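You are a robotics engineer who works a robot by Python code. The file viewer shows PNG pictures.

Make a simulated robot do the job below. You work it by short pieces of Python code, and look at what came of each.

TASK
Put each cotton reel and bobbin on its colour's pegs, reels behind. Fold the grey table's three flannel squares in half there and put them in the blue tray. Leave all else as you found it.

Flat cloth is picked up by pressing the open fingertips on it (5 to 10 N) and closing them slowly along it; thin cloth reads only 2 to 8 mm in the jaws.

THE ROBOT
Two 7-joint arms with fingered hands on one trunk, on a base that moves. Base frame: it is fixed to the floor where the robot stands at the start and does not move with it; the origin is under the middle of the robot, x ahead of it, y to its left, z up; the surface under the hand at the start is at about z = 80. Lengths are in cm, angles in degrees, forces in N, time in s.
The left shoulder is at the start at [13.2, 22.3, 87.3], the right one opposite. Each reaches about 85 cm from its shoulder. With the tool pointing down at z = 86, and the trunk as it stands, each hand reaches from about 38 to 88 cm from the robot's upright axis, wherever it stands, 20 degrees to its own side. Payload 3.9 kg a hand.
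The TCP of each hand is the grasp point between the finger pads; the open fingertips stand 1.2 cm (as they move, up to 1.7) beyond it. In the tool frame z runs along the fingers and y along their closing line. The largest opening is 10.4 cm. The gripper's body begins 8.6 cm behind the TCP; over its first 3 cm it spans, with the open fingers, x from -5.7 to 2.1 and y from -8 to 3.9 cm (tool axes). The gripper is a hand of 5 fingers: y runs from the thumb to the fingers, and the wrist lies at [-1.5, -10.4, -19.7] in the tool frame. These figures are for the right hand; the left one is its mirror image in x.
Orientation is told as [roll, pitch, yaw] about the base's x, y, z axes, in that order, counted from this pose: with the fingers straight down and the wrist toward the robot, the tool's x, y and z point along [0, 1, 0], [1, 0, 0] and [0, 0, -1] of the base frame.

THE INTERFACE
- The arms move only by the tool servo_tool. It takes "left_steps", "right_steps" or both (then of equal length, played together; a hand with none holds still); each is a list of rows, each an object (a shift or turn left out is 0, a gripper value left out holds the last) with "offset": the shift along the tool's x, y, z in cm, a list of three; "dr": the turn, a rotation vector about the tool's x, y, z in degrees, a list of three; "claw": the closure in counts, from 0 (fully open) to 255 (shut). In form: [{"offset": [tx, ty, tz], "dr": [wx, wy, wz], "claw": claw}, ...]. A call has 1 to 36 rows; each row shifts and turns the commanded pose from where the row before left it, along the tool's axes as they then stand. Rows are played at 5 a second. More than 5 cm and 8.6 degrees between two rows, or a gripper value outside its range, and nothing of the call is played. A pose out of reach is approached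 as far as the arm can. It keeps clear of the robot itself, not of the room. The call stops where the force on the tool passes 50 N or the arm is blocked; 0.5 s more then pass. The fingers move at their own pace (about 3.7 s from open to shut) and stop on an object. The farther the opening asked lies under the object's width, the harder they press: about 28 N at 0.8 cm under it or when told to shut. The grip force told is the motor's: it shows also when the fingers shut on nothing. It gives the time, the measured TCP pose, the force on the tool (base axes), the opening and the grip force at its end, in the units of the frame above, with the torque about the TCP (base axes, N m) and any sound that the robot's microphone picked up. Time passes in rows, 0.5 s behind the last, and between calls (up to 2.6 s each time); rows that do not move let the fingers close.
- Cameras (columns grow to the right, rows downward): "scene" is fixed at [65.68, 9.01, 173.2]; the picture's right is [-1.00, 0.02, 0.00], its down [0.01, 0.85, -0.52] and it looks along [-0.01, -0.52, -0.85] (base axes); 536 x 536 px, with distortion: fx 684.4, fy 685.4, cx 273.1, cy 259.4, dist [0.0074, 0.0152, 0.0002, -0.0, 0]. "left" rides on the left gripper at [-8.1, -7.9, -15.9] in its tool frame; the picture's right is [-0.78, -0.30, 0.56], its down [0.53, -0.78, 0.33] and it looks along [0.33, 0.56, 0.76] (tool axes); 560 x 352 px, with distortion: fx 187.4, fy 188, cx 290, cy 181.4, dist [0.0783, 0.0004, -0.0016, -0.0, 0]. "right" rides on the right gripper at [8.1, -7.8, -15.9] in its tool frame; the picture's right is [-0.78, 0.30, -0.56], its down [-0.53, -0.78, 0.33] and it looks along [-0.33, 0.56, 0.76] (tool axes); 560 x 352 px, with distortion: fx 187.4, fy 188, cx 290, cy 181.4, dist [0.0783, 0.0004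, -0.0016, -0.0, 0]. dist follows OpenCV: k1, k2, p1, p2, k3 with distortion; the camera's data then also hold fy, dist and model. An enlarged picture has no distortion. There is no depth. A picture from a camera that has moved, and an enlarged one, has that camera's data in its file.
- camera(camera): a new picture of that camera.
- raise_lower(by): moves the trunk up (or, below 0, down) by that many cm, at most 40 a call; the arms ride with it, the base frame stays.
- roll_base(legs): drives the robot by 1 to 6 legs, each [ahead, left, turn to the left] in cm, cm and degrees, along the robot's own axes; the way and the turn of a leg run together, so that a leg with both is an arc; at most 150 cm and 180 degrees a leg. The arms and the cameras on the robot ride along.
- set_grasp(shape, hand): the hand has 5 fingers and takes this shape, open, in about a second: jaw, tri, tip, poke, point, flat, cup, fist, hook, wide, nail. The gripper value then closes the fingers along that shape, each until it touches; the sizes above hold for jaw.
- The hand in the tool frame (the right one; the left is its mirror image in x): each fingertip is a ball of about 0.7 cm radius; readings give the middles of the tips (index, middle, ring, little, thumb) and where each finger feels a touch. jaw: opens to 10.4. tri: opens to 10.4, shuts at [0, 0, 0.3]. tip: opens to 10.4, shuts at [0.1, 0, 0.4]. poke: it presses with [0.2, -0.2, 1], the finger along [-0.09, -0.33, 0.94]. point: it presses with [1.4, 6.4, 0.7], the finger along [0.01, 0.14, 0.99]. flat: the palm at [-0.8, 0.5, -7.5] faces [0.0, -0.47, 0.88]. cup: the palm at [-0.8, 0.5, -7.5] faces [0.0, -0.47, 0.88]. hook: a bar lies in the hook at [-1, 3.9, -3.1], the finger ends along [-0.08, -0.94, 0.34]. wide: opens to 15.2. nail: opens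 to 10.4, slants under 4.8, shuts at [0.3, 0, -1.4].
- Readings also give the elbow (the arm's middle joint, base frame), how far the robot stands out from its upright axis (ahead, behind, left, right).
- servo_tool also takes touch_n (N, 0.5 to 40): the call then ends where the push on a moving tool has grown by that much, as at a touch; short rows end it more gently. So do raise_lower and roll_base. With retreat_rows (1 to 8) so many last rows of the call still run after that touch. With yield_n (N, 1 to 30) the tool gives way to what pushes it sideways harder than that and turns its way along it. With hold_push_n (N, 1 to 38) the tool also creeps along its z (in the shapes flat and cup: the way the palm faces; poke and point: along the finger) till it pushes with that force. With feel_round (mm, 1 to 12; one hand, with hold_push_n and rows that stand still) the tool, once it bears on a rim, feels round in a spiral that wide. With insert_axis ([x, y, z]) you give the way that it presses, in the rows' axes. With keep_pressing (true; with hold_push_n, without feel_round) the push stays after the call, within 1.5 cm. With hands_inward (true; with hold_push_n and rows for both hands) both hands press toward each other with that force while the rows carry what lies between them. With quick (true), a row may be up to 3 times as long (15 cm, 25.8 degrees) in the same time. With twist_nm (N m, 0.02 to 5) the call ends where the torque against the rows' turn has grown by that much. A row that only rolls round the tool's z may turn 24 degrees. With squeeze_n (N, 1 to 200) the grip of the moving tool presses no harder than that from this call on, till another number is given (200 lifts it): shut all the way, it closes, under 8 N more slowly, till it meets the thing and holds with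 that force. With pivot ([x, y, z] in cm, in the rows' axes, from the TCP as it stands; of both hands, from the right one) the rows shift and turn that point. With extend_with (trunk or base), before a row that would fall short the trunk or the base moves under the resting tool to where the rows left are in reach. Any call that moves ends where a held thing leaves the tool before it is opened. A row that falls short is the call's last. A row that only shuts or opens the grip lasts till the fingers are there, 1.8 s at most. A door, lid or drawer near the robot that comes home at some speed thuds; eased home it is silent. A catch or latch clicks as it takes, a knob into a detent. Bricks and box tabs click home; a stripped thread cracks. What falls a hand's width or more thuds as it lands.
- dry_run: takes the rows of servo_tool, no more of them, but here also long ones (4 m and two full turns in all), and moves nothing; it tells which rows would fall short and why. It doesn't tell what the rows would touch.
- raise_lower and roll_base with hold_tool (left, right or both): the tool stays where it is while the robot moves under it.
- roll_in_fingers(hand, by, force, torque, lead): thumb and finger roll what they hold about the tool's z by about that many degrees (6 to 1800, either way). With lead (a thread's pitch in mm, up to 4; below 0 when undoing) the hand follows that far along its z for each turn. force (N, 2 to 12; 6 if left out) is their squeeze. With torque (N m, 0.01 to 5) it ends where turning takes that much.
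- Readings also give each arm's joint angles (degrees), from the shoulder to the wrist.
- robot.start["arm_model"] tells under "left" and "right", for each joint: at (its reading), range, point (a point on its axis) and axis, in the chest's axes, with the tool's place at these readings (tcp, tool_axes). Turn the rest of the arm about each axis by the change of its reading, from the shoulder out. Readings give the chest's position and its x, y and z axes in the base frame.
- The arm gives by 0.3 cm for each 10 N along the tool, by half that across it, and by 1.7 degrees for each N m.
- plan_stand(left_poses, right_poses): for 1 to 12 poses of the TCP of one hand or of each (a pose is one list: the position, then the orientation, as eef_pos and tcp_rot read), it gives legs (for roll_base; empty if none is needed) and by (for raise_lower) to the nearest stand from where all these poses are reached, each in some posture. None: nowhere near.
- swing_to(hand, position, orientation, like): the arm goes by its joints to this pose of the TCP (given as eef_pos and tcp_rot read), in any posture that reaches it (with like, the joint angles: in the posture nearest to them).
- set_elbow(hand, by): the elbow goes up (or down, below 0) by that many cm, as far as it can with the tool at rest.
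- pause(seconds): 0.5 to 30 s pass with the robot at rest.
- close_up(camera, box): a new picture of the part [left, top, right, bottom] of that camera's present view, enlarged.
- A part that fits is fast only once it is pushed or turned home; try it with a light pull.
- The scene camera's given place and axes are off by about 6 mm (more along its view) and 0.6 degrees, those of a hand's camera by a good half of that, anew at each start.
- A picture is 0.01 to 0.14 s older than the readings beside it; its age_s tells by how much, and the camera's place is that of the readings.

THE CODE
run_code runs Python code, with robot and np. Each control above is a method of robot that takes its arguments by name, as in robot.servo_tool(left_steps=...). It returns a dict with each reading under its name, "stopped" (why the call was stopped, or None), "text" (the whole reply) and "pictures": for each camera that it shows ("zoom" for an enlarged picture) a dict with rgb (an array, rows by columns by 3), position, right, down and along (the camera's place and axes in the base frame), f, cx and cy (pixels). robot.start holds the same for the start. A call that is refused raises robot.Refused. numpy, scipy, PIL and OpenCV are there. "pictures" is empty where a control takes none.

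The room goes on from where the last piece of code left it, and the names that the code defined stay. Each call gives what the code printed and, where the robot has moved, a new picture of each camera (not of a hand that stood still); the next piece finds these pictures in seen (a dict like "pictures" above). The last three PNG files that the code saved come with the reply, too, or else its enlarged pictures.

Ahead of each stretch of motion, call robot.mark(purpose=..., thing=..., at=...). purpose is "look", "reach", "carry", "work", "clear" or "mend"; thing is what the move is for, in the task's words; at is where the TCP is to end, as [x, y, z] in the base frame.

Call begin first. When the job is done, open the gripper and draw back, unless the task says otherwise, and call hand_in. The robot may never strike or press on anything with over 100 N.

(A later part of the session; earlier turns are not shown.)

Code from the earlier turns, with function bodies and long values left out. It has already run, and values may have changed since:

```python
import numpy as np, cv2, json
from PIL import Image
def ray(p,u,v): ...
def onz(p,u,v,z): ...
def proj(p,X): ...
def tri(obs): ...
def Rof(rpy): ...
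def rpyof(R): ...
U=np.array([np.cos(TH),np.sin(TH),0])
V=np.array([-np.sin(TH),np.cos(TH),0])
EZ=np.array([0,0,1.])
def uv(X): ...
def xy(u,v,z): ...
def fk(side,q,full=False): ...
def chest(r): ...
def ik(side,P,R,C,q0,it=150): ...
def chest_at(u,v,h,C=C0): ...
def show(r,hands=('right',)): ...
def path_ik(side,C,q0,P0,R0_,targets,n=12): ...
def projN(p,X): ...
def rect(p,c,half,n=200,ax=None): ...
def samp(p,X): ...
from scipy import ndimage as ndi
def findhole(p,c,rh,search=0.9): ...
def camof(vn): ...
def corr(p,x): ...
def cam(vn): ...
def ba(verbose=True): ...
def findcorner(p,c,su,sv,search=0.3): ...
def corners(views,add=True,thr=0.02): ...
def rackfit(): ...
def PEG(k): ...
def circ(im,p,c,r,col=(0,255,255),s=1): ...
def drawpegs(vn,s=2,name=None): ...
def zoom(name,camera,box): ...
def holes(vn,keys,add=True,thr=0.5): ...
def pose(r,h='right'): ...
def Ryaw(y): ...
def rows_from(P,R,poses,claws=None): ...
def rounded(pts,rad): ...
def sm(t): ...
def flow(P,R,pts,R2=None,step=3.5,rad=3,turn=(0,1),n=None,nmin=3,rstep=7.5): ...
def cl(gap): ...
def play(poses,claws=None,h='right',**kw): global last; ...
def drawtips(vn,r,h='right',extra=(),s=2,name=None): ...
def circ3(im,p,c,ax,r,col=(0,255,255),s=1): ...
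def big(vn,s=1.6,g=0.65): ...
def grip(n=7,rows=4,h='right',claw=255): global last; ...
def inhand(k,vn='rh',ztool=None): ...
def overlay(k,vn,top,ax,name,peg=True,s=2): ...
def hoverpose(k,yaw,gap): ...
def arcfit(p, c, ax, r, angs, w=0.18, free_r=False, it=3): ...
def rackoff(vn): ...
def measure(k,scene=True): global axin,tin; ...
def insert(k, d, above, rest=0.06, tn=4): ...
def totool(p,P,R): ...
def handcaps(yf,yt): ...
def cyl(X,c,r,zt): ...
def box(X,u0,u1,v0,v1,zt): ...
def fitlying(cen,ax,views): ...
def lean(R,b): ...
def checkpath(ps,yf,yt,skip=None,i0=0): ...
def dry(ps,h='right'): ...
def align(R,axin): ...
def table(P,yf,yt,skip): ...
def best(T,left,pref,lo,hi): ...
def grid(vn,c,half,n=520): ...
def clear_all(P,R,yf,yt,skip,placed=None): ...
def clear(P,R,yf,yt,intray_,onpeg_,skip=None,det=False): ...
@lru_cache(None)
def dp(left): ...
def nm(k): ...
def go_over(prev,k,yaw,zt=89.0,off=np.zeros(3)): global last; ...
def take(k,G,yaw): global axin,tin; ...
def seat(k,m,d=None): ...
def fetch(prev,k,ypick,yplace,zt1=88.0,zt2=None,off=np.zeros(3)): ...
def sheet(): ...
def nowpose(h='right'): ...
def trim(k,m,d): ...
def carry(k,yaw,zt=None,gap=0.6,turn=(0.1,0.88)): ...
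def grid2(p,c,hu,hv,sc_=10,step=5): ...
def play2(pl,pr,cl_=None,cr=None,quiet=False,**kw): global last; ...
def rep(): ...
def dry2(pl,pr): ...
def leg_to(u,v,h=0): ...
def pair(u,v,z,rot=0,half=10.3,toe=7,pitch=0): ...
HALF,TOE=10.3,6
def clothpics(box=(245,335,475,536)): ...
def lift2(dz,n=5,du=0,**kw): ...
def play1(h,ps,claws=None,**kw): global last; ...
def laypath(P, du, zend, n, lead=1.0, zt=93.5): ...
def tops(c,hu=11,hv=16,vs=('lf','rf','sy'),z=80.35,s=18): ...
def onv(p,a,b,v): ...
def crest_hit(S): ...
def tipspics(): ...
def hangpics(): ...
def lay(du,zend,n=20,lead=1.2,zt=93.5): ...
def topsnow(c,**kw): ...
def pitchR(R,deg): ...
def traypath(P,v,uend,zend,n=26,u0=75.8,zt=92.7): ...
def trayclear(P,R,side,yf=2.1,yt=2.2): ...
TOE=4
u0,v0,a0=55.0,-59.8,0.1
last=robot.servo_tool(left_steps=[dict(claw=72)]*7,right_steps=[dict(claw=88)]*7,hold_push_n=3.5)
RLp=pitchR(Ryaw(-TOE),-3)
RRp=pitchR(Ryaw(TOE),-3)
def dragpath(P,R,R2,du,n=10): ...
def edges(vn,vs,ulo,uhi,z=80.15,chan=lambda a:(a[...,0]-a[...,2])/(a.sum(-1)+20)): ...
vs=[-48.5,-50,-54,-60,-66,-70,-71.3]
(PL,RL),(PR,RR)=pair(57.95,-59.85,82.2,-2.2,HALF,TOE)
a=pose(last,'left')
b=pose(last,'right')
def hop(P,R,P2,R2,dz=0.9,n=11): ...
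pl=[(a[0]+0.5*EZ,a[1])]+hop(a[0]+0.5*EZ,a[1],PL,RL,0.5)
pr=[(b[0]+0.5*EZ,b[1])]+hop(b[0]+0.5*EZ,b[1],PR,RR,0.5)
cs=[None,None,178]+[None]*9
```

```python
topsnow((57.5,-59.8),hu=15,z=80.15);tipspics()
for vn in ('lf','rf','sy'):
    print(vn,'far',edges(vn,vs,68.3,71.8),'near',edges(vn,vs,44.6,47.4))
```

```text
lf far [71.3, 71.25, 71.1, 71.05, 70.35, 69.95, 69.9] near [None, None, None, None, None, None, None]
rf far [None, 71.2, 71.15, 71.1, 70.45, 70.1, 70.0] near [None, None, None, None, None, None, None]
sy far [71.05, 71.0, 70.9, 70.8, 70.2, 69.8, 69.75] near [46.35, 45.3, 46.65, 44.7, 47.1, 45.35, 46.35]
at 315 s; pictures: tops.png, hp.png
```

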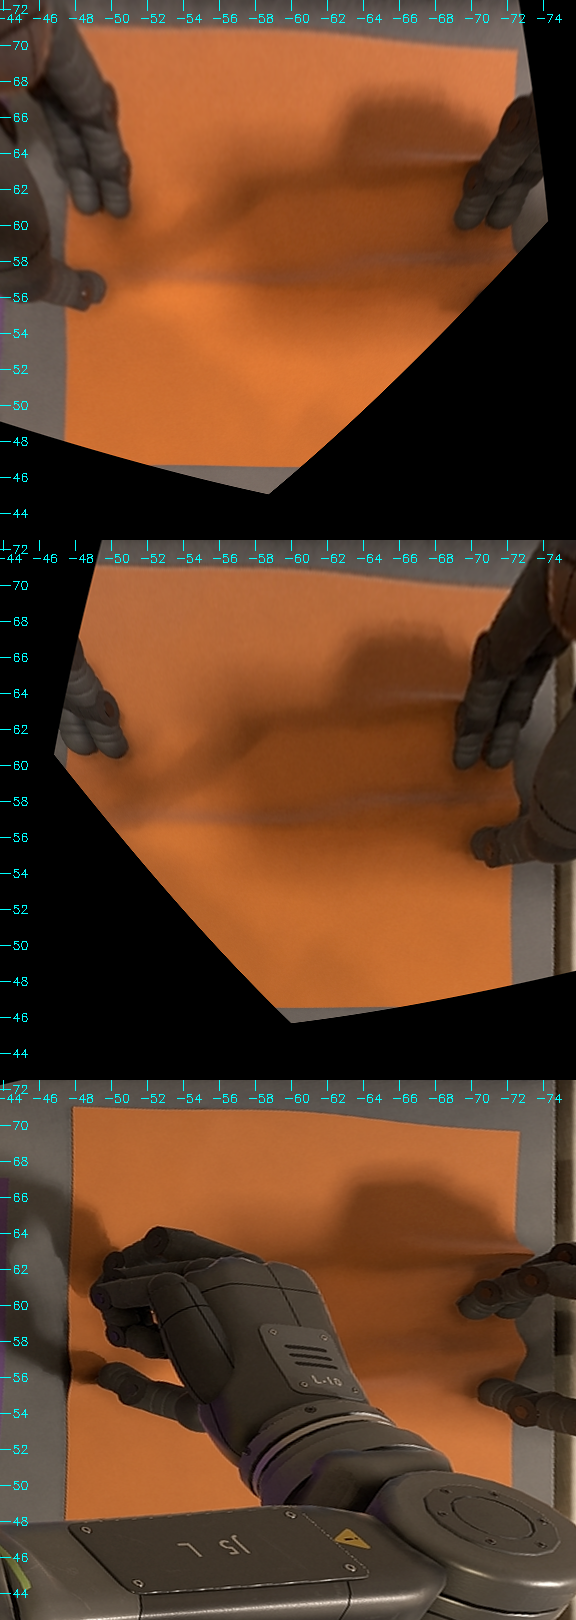

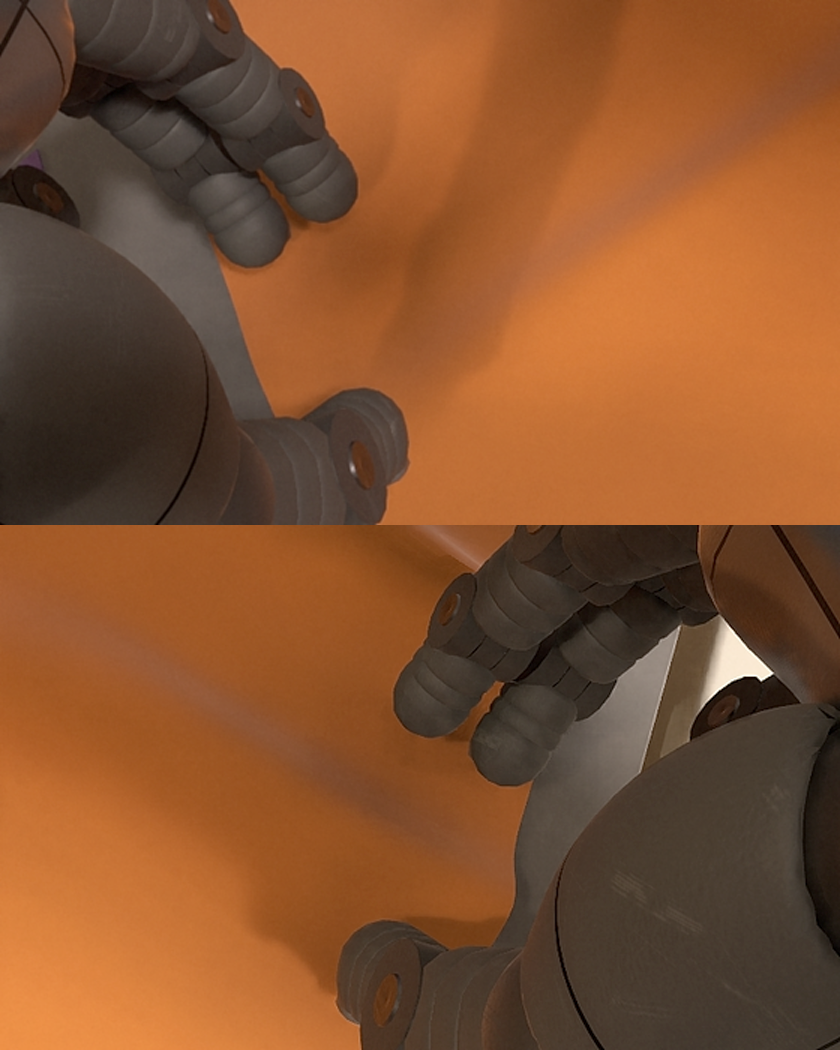

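```python
a=pose(last,'left');b=pose(last,'right')
(PL,RL),(PR,RR)=pair(58.65,-59.9,81.65,-0.8,HALF,TOE)
play2(flow(*a,[PL],RL,n=2),flow(*b,[PR],RR,n=2))
robot.mark(purpose='work',thing='orange flannel square',at=xy(58.65,-59.9,81.2).round(1).tolist())
rows=[{}]*4+[dict(claw=255)]*7
last=robot.servo_tool(left_steps=rows,right_steps=rows,hold_push_n=5.5,squeeze_n=7);rep()
topsnow((58,-59.8),hu=15,z=80.15);tipspics()
```

```text
stopped: None | t 315.7 base [ 13.06 -60.11] 0.2
  left [ 58.82 -49.56  81.6 ] rot [ 0.2  0.1 -4.6] F [ 0.06 -0.19 -0.2 ] gap 3.14 grip 0.1 q [ 90  42 -87 128  45 -86  82]
     tips [[-0.94, 2.21, 0.35], [0.9, 2.18, 0.37], [-0.03, -2.31, 0.35]] []
  right [ 58.51 -70.17  81.63] rot [-0.1  0.   3.1] F [-0.17  0.58  0.4 ] gap 3.14 grip 0.1 q [ 84  41 -81 129  43 -92  81]
     tips [[0.93, 2.26, 0.41], [-0.88, 2.3, 0.34], [-0.09, -2.4, 0.26]] []
stopped: None | t 320.0 base [ 13.06 -60.11] 0.2
  left [ 58.88 -49.59  81.22] rot [ 0.2 -0.2 -4.6] F [ 1.98 -0.36  5.3 ] gap 0.0 grip 6.8 q [ 89  42 -88 128  44 -86  82]
     tips [[-0.8, 1.03, 0.25], [0.82, 0.39, 0.4], [-0.18, -0.5, 0.31]] []
  right [ 58.47 -70.13  81.22] rot [-0.1  0.1  3.1] F [-1.73  0.22  5.7 ] gap 0.0 grip 7.4 q [ 83  40 -81 129  42 -91  81]
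     tips [[0.86, -0.22, 0.35], [-0.81, -0.14, 0.24], [0.05, -1.47, 0.28]] []
at 320 s; pictures: scene, right, left, tops.png, hp.png
```

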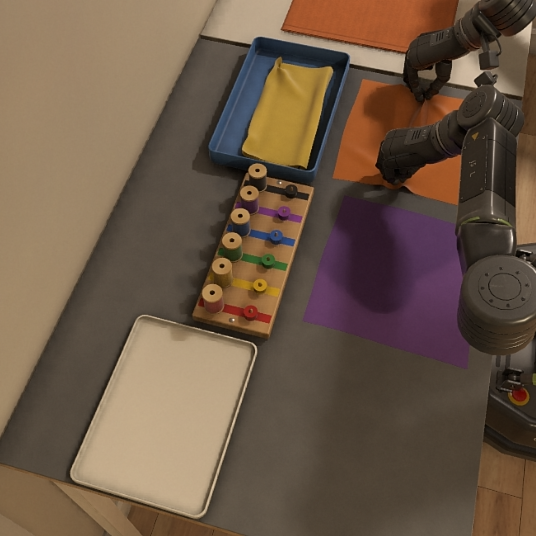

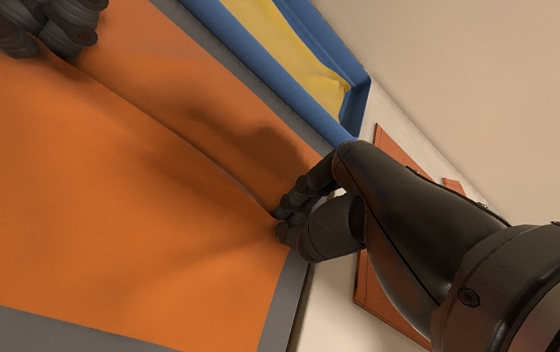

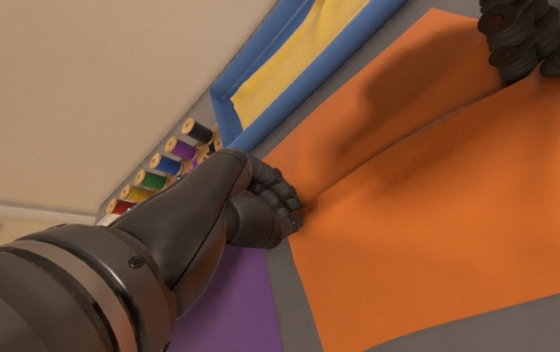

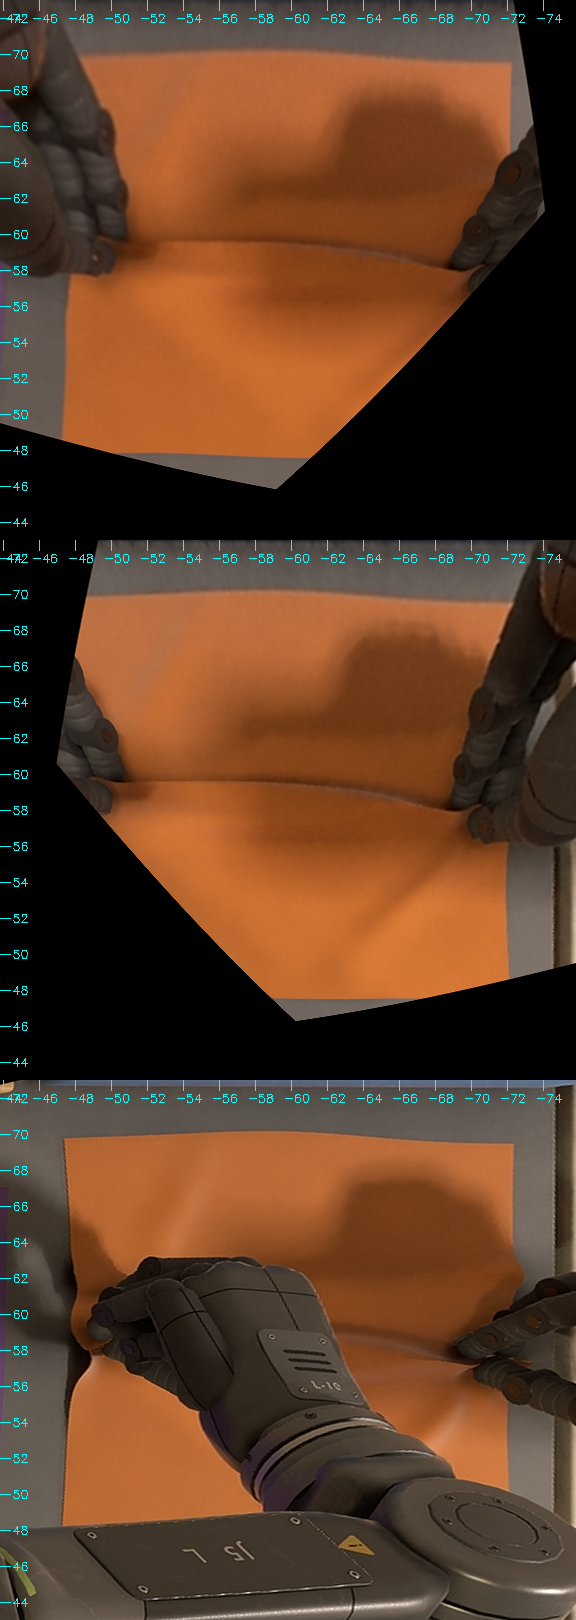

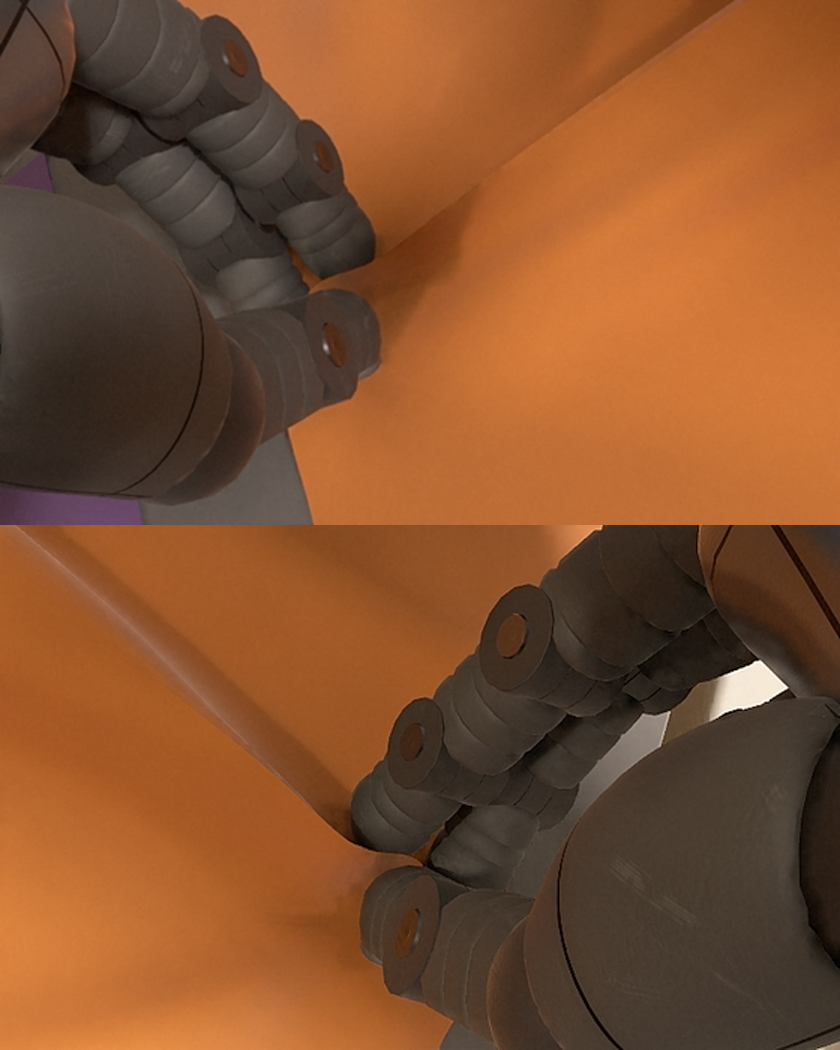

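```python
robot.mark(purpose='work',thing='orange flannel square',at=xy(53,-59.85,96.3).round(1).tolist())
a=pose(last,'left');b=pose(last,'right')
RL,RR=Ryaw(-TOE-0.5),Ryaw(TOE)
play2(flow(*a,[a[0]+4*EZ-0.15*V-0.4*U],RL,n=6),flow(*b,[b[0]+4*EZ+0.15*V+0.2*U],RR,n=6))
def held(): return min(last['left_gripper_force'],last['right_gripper_force'])>5.5 and last['stopped'] is None
print(held())
tipspics();hangpics()
```

```text
stopped: None | t 321.6 base [ 13.06 -60.11] 0.2
  left [ 58.42 -49.74  84.82] rot [-0.5  0.3 -4.6] F [-0.16 -0.15 -0.1 ] gap 0.0 grip 6.2 q [ 92  42 -84 129  51 -89  81]
     tips [[-0.8, 1.03, 0.25], [0.82, 0.39, 0.4], [-0.18, -0.5, 0.31]] []
  right [ 58.65 -70.08  85.08] rot [-0.2  0.1  4.1] F [-0.1  0.7  0. ] gap 0.0 grip 6.8 q [ 87  40 -77 129  48 -94  79]
     tips [[0.86, -0.22, 0.35], [-0.77, -0.07, 0.34], [0.05, -1.47, 0.28]] []
True
at 322 s; pictures: scene, right, left, hp.png, rp.png, lp.png
```

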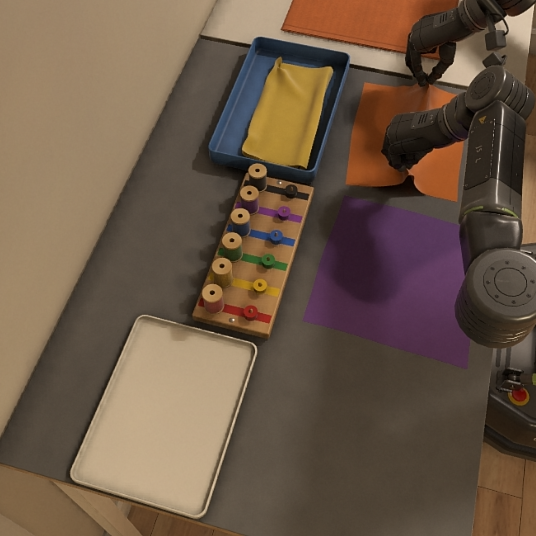

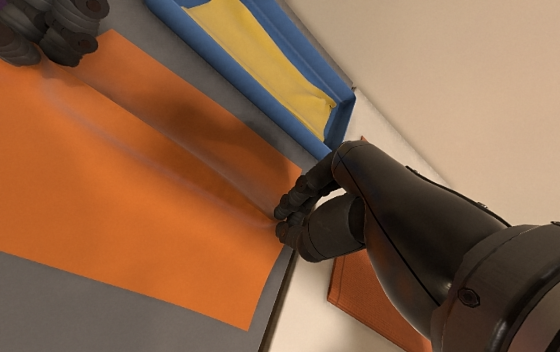

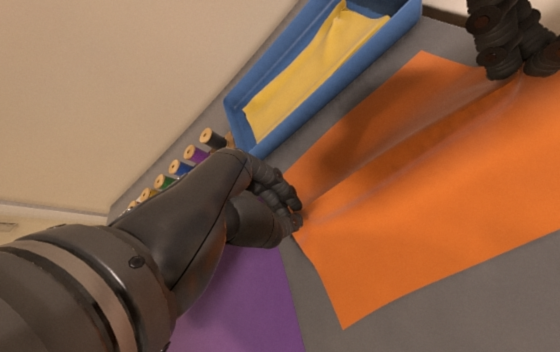

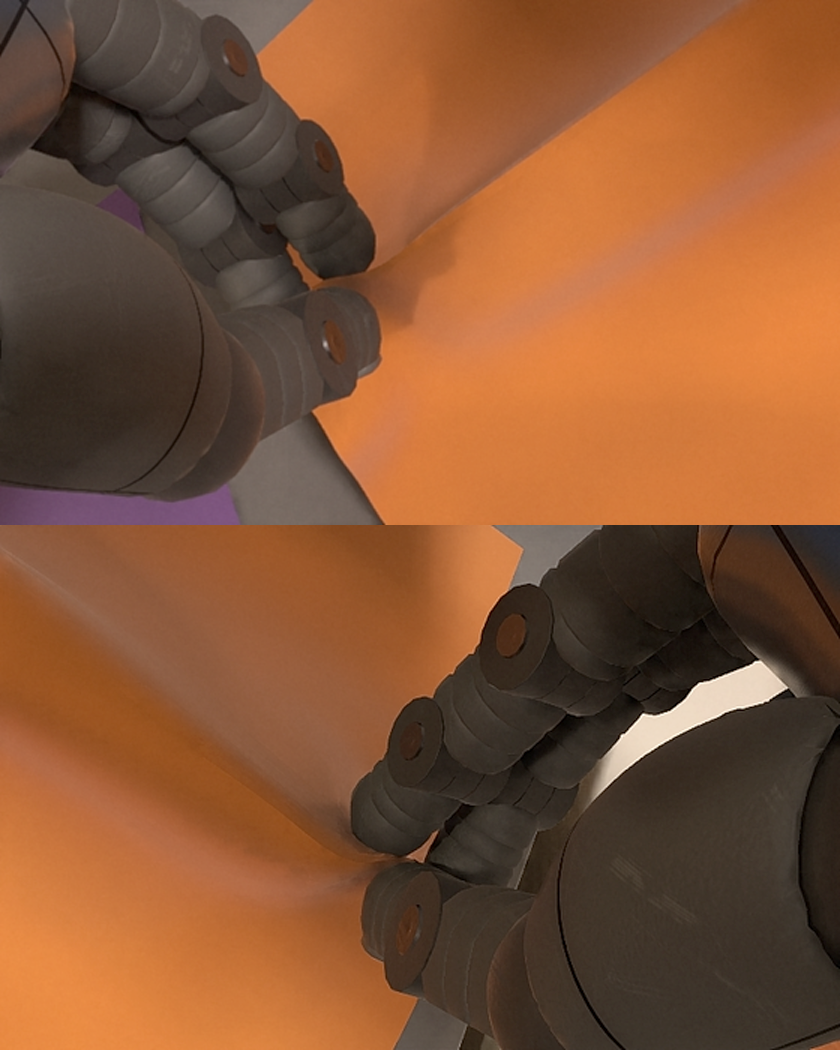

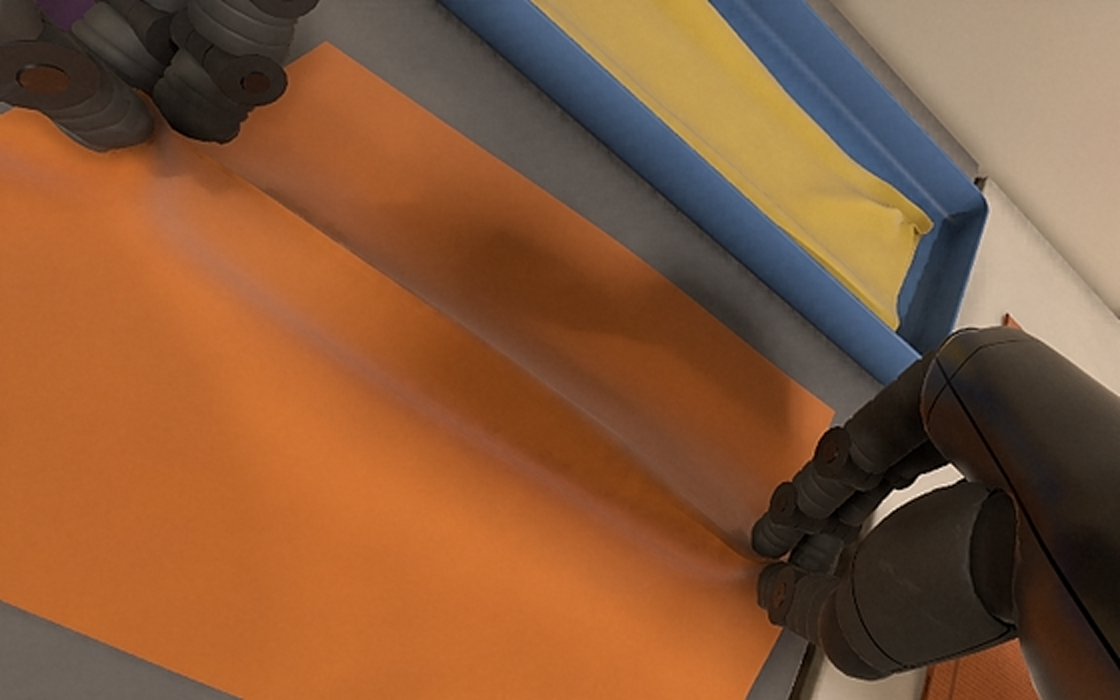

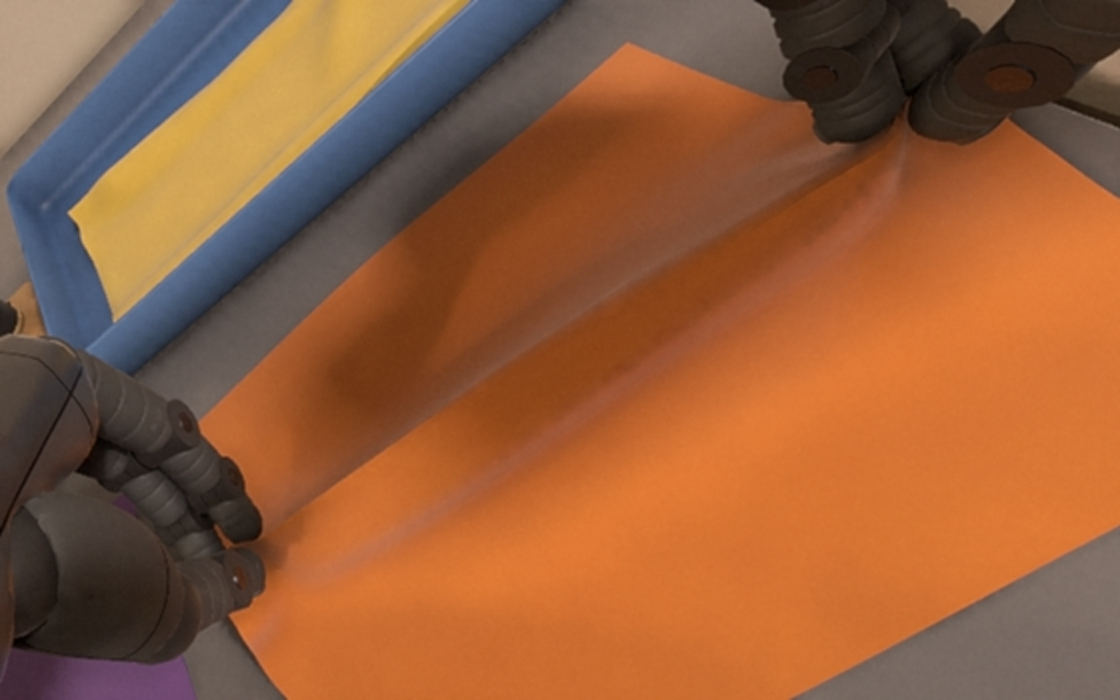

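```python
a=pose(last,'left');b=pose(last,'right')
pl=flow(*a,[xy(57.5,-49.72,92.5),xy(52.8,-49.72,96.0)],RL,n=14,rad=4);pr=flow(*b,[xy(58.2,-70.08,92.5),xy(53.6,-70.08,96.0)],RR,n=14,rad=4)
if dry2(pl,pr): play2(pl,pr)
print(held())
hangpics()
zoom('sy','scene',[340,40,520,220]);Image.fromarray(big('sy',1.6,0.7)).save('sy.png')
```

```text
['every row is in reach']
stopped: None | t 328.4 base [ 13.06 -60.11] 0.2
  left [ 52.8  -49.73  96.  ] rot [ 0.2  0.1 -4.6] F [ 0.33 -0.42 -0.1 ] gap 0.0 grip 7.3 q [ 106   40  -72  136   72 -102   86]
     tips [[-0.8, 1.03, 0.25], [0.82, 0.39, 0.4], [-0.18, -0.5, 0.31]] []
  right [ 53.66 -70.01  95.91] rot [-0.2  0.1  4.1] F [ 0.08  0.44 -0.1 ] gap 0.0 grip 6.5 q [ 106   40  -73  135   72 -101   86]
     tips [[0.86, -0.22, 0.35], [-0.77, -0.07, 0.34], [0.05, -1.47, 0.28]] []
True
at 329 s; pictures: scene, right, left, rp.png, lp.png, sy.png
```

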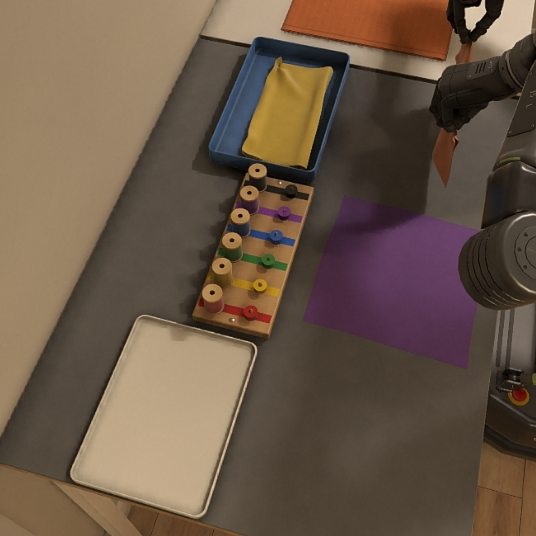

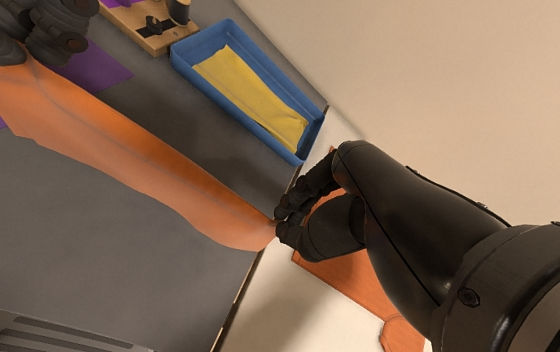

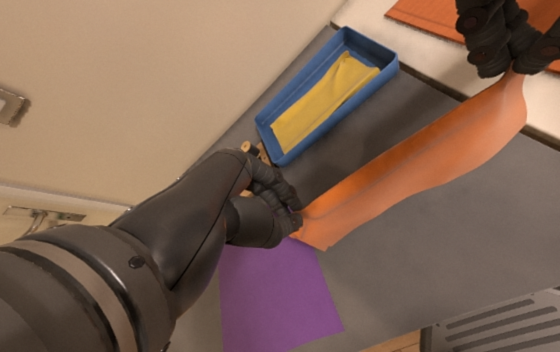

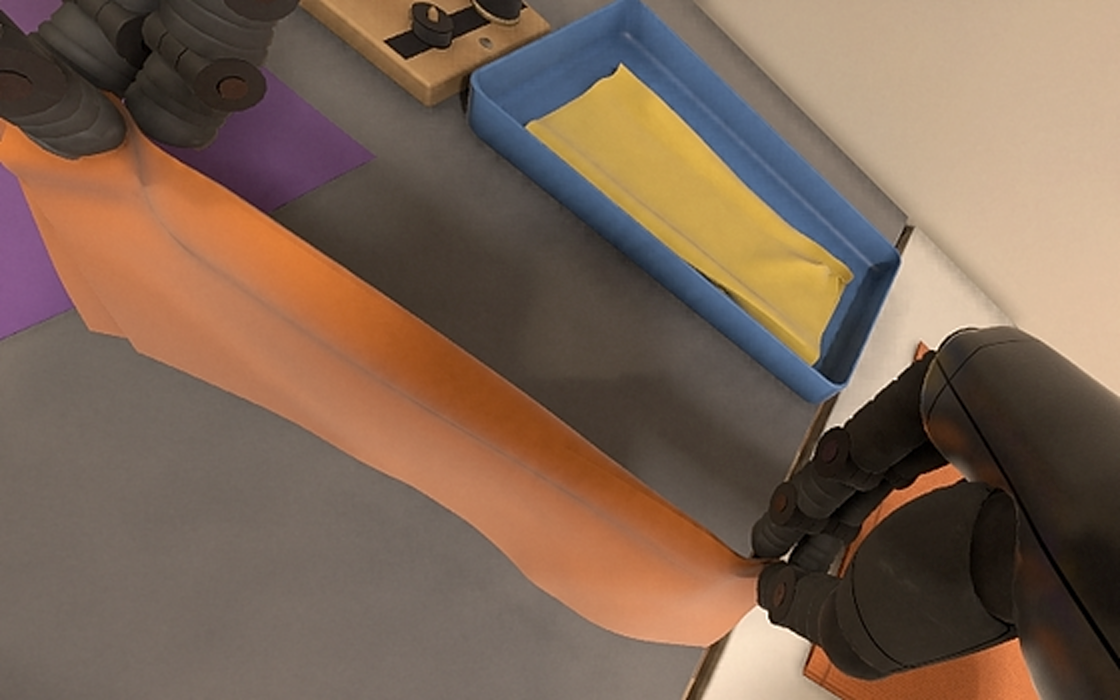

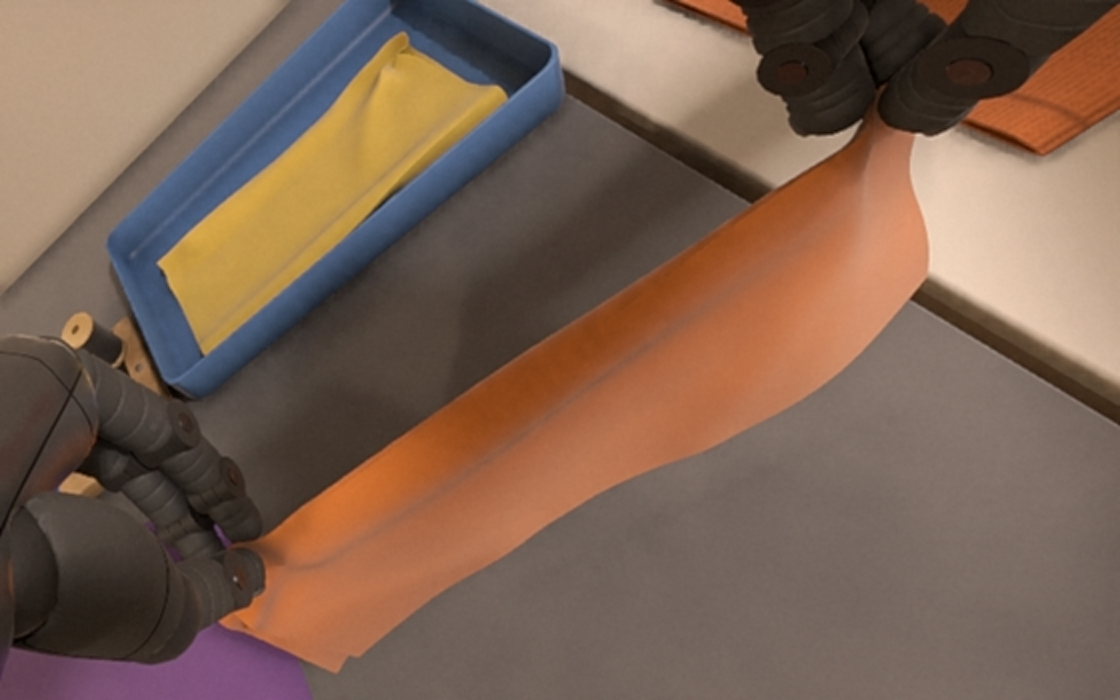

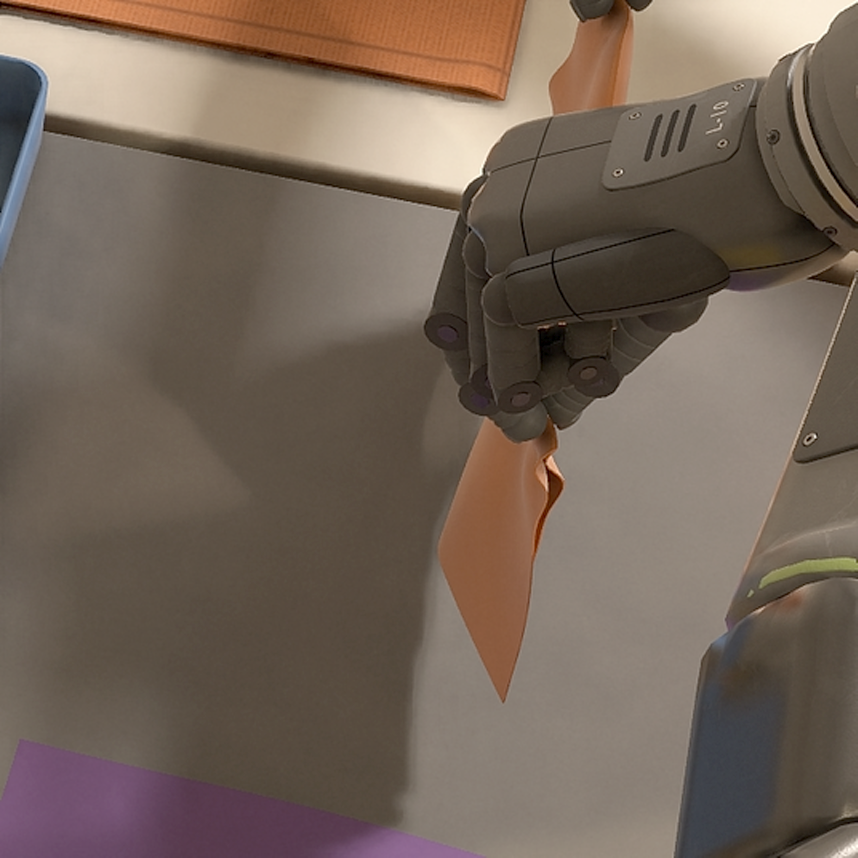

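```python
robot.mark(purpose='work',thing='orange flannel square',at=xy(66.2,-59.85,82.1).round(1).tolist())
lay(13,82.1,n=20,lead=1.0,zt=93.8)
print(held())
topsnow((60,-59.8),hu=11,z=80.35)
zoom('sy','scene',[330,120,450,240]);Image.fromarray(big('sy',1.6,0.7)).save('sy.png')
```

```text
['every row is in reach']
stopped: None | t 333.9 base [ 13.06 -60.11] 0.2
  left [ 65.85 -49.68  82.17] rot [ 0.4 -0.1 -4.5] F [-0.1  -0.03 -0.1 ] gap 0.0 grip 6.8 q [ 91  39 -86 114  48 -80  73]
     tips [[-0.8, 1.03, 0.25], [0.82, 0.39, 0.4], [-0.18, -0.5, 0.31]] []
  right [ 66.65 -70.04  82.23] rot [-0.1 -0.3  4.1] F [-0.22  0.77  0.4 ] gap 0.0 grip 6.9 q [ 90  38 -85 113  48 -80  73]
     tips [[0.86, -0.22, 0.35], [-0.77, -0.07, 0.34], [0.05, -1.47, 0.28]] []
True
at 334 s; pictures: scene, right, left, tops.png, sy.png
```

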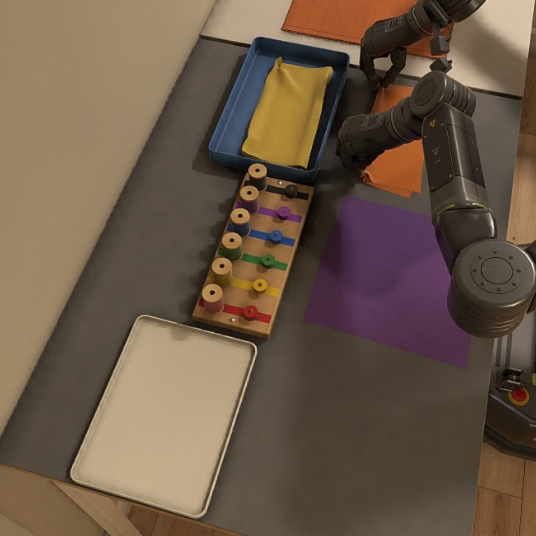

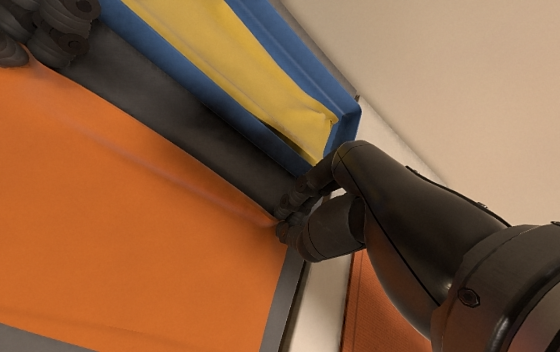

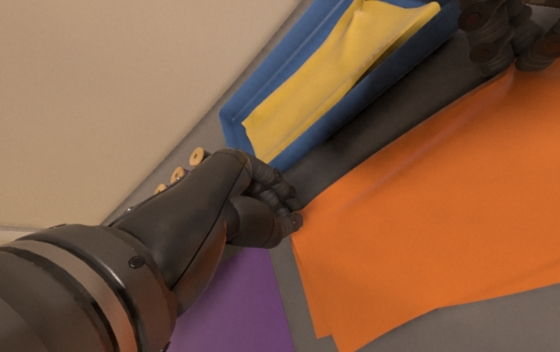

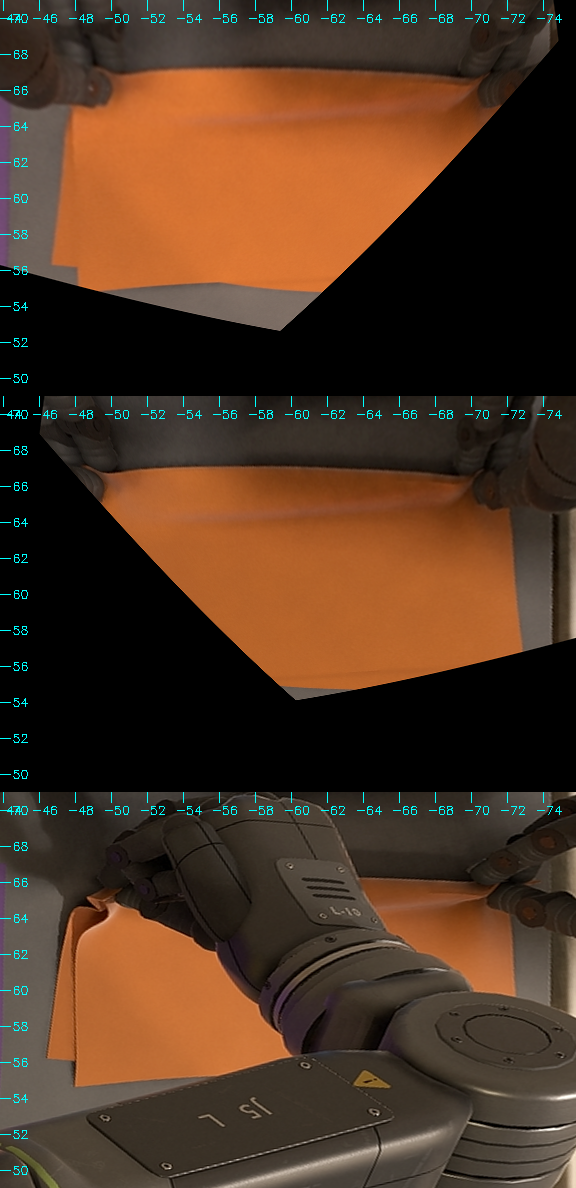

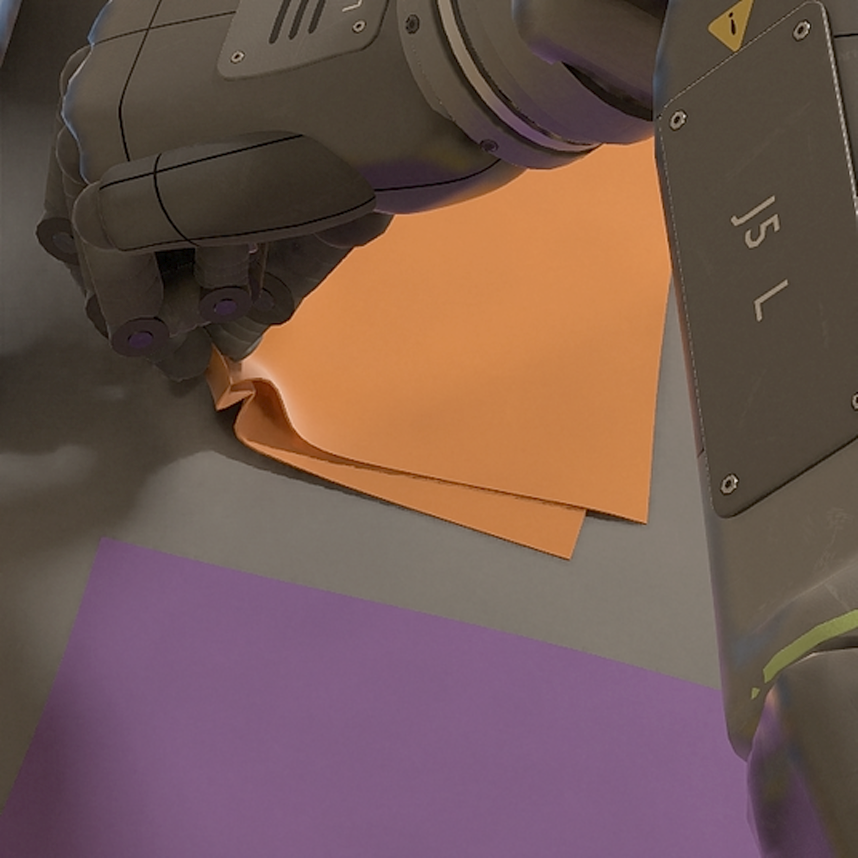

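```python
zoom('rp','right',[90,0,370,180]);zoom('lp','left',[215,0,470,180])
Image.fromarray(big('rp',2,0.8)).save('rp.png');Image.fromarray(big('lp',2,0.8)).save('lp.png')
```

```text
at 334 s; pictures: rp.png, lp.png
```

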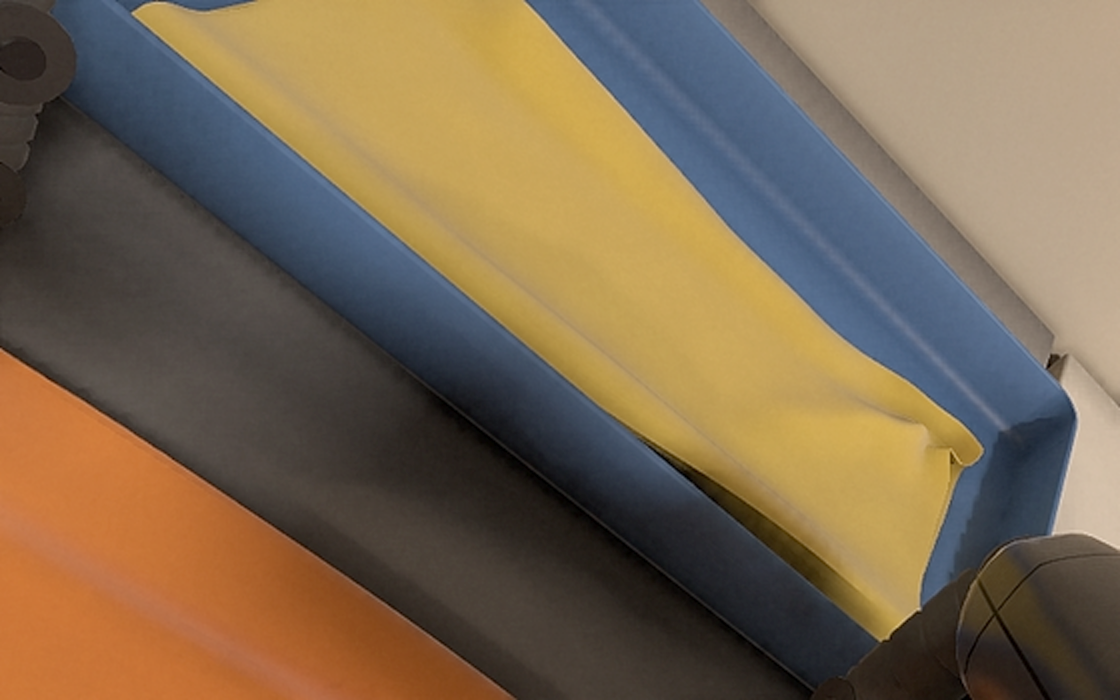

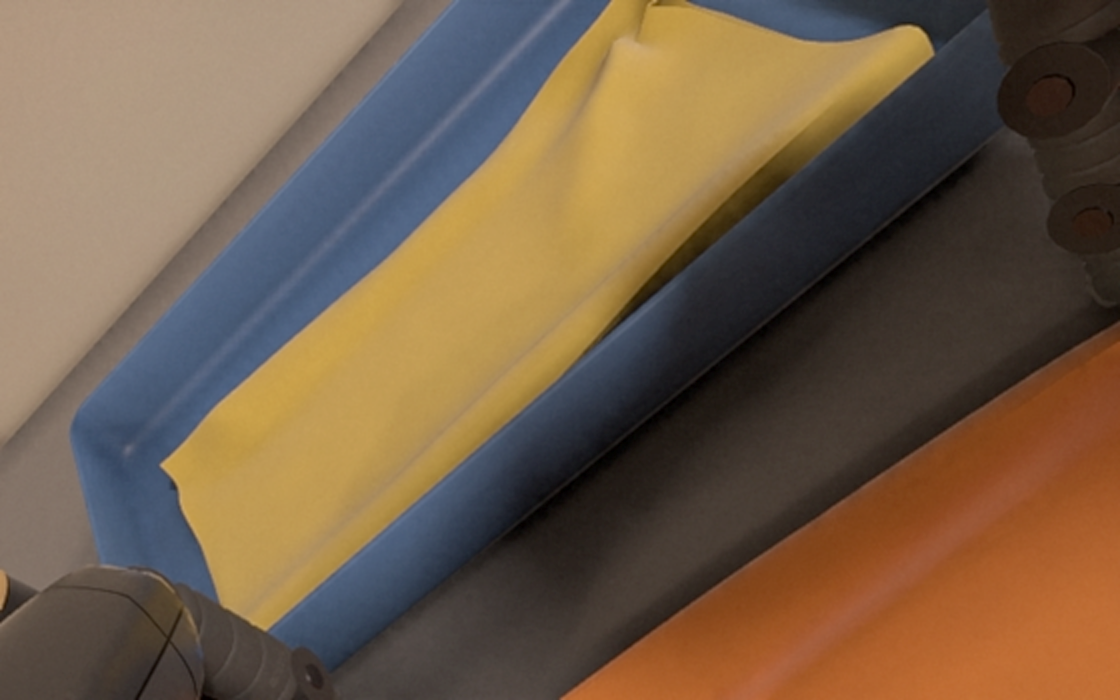

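```python
robot.mark(purpose='clear',thing='orange flannel square',at=xy(66.5,-59.85,86.5).round(1).tolist())
a=pose(last,'left');b=pose(last,'right')
pl=[a]*5+flow(*a,[a[0]+4.5*EZ+0.3*U],n=5);pr=[b]*5+flow(*b,[b[0]+4.5*EZ-0.3*U],n=5)
cs=[178]+[None]*9
play2(pl,pr,cs,cs)
topsnow((61,-59.8),hu=11,z=80.35)
```

```text
stopped: None | t 337.2 base [ 13.06 -60.11] 0.2
  left [ 66.14 -49.67  86.7 ] rot [ 0.4 -0.1 -4.5] F [-0.06  0.19 -0.3 ] gap 3.27 grip 0.1 q [ 95  38 -82 114  54 -83  70]
     tips [[-0.91, 2.32, 0.46], [0.77, 2.32, 0.38], [0.0, -2.42, 0.32]] []
  right [ 66.35 -70.01  86.73] rot [-0.1 -0.3  4.1] F [ 0.37  0.52 -0.1 ] gap 3.0 grip 0.0 q [ 95  38 -83 114  53 -84  72]
     tips [[0.95, 2.2, 0.36], [-0.95, 2.29, 0.48], [0.03, -2.38, 0.23]] []
at 337 s; pictures: scene, right, left, tops.png
```

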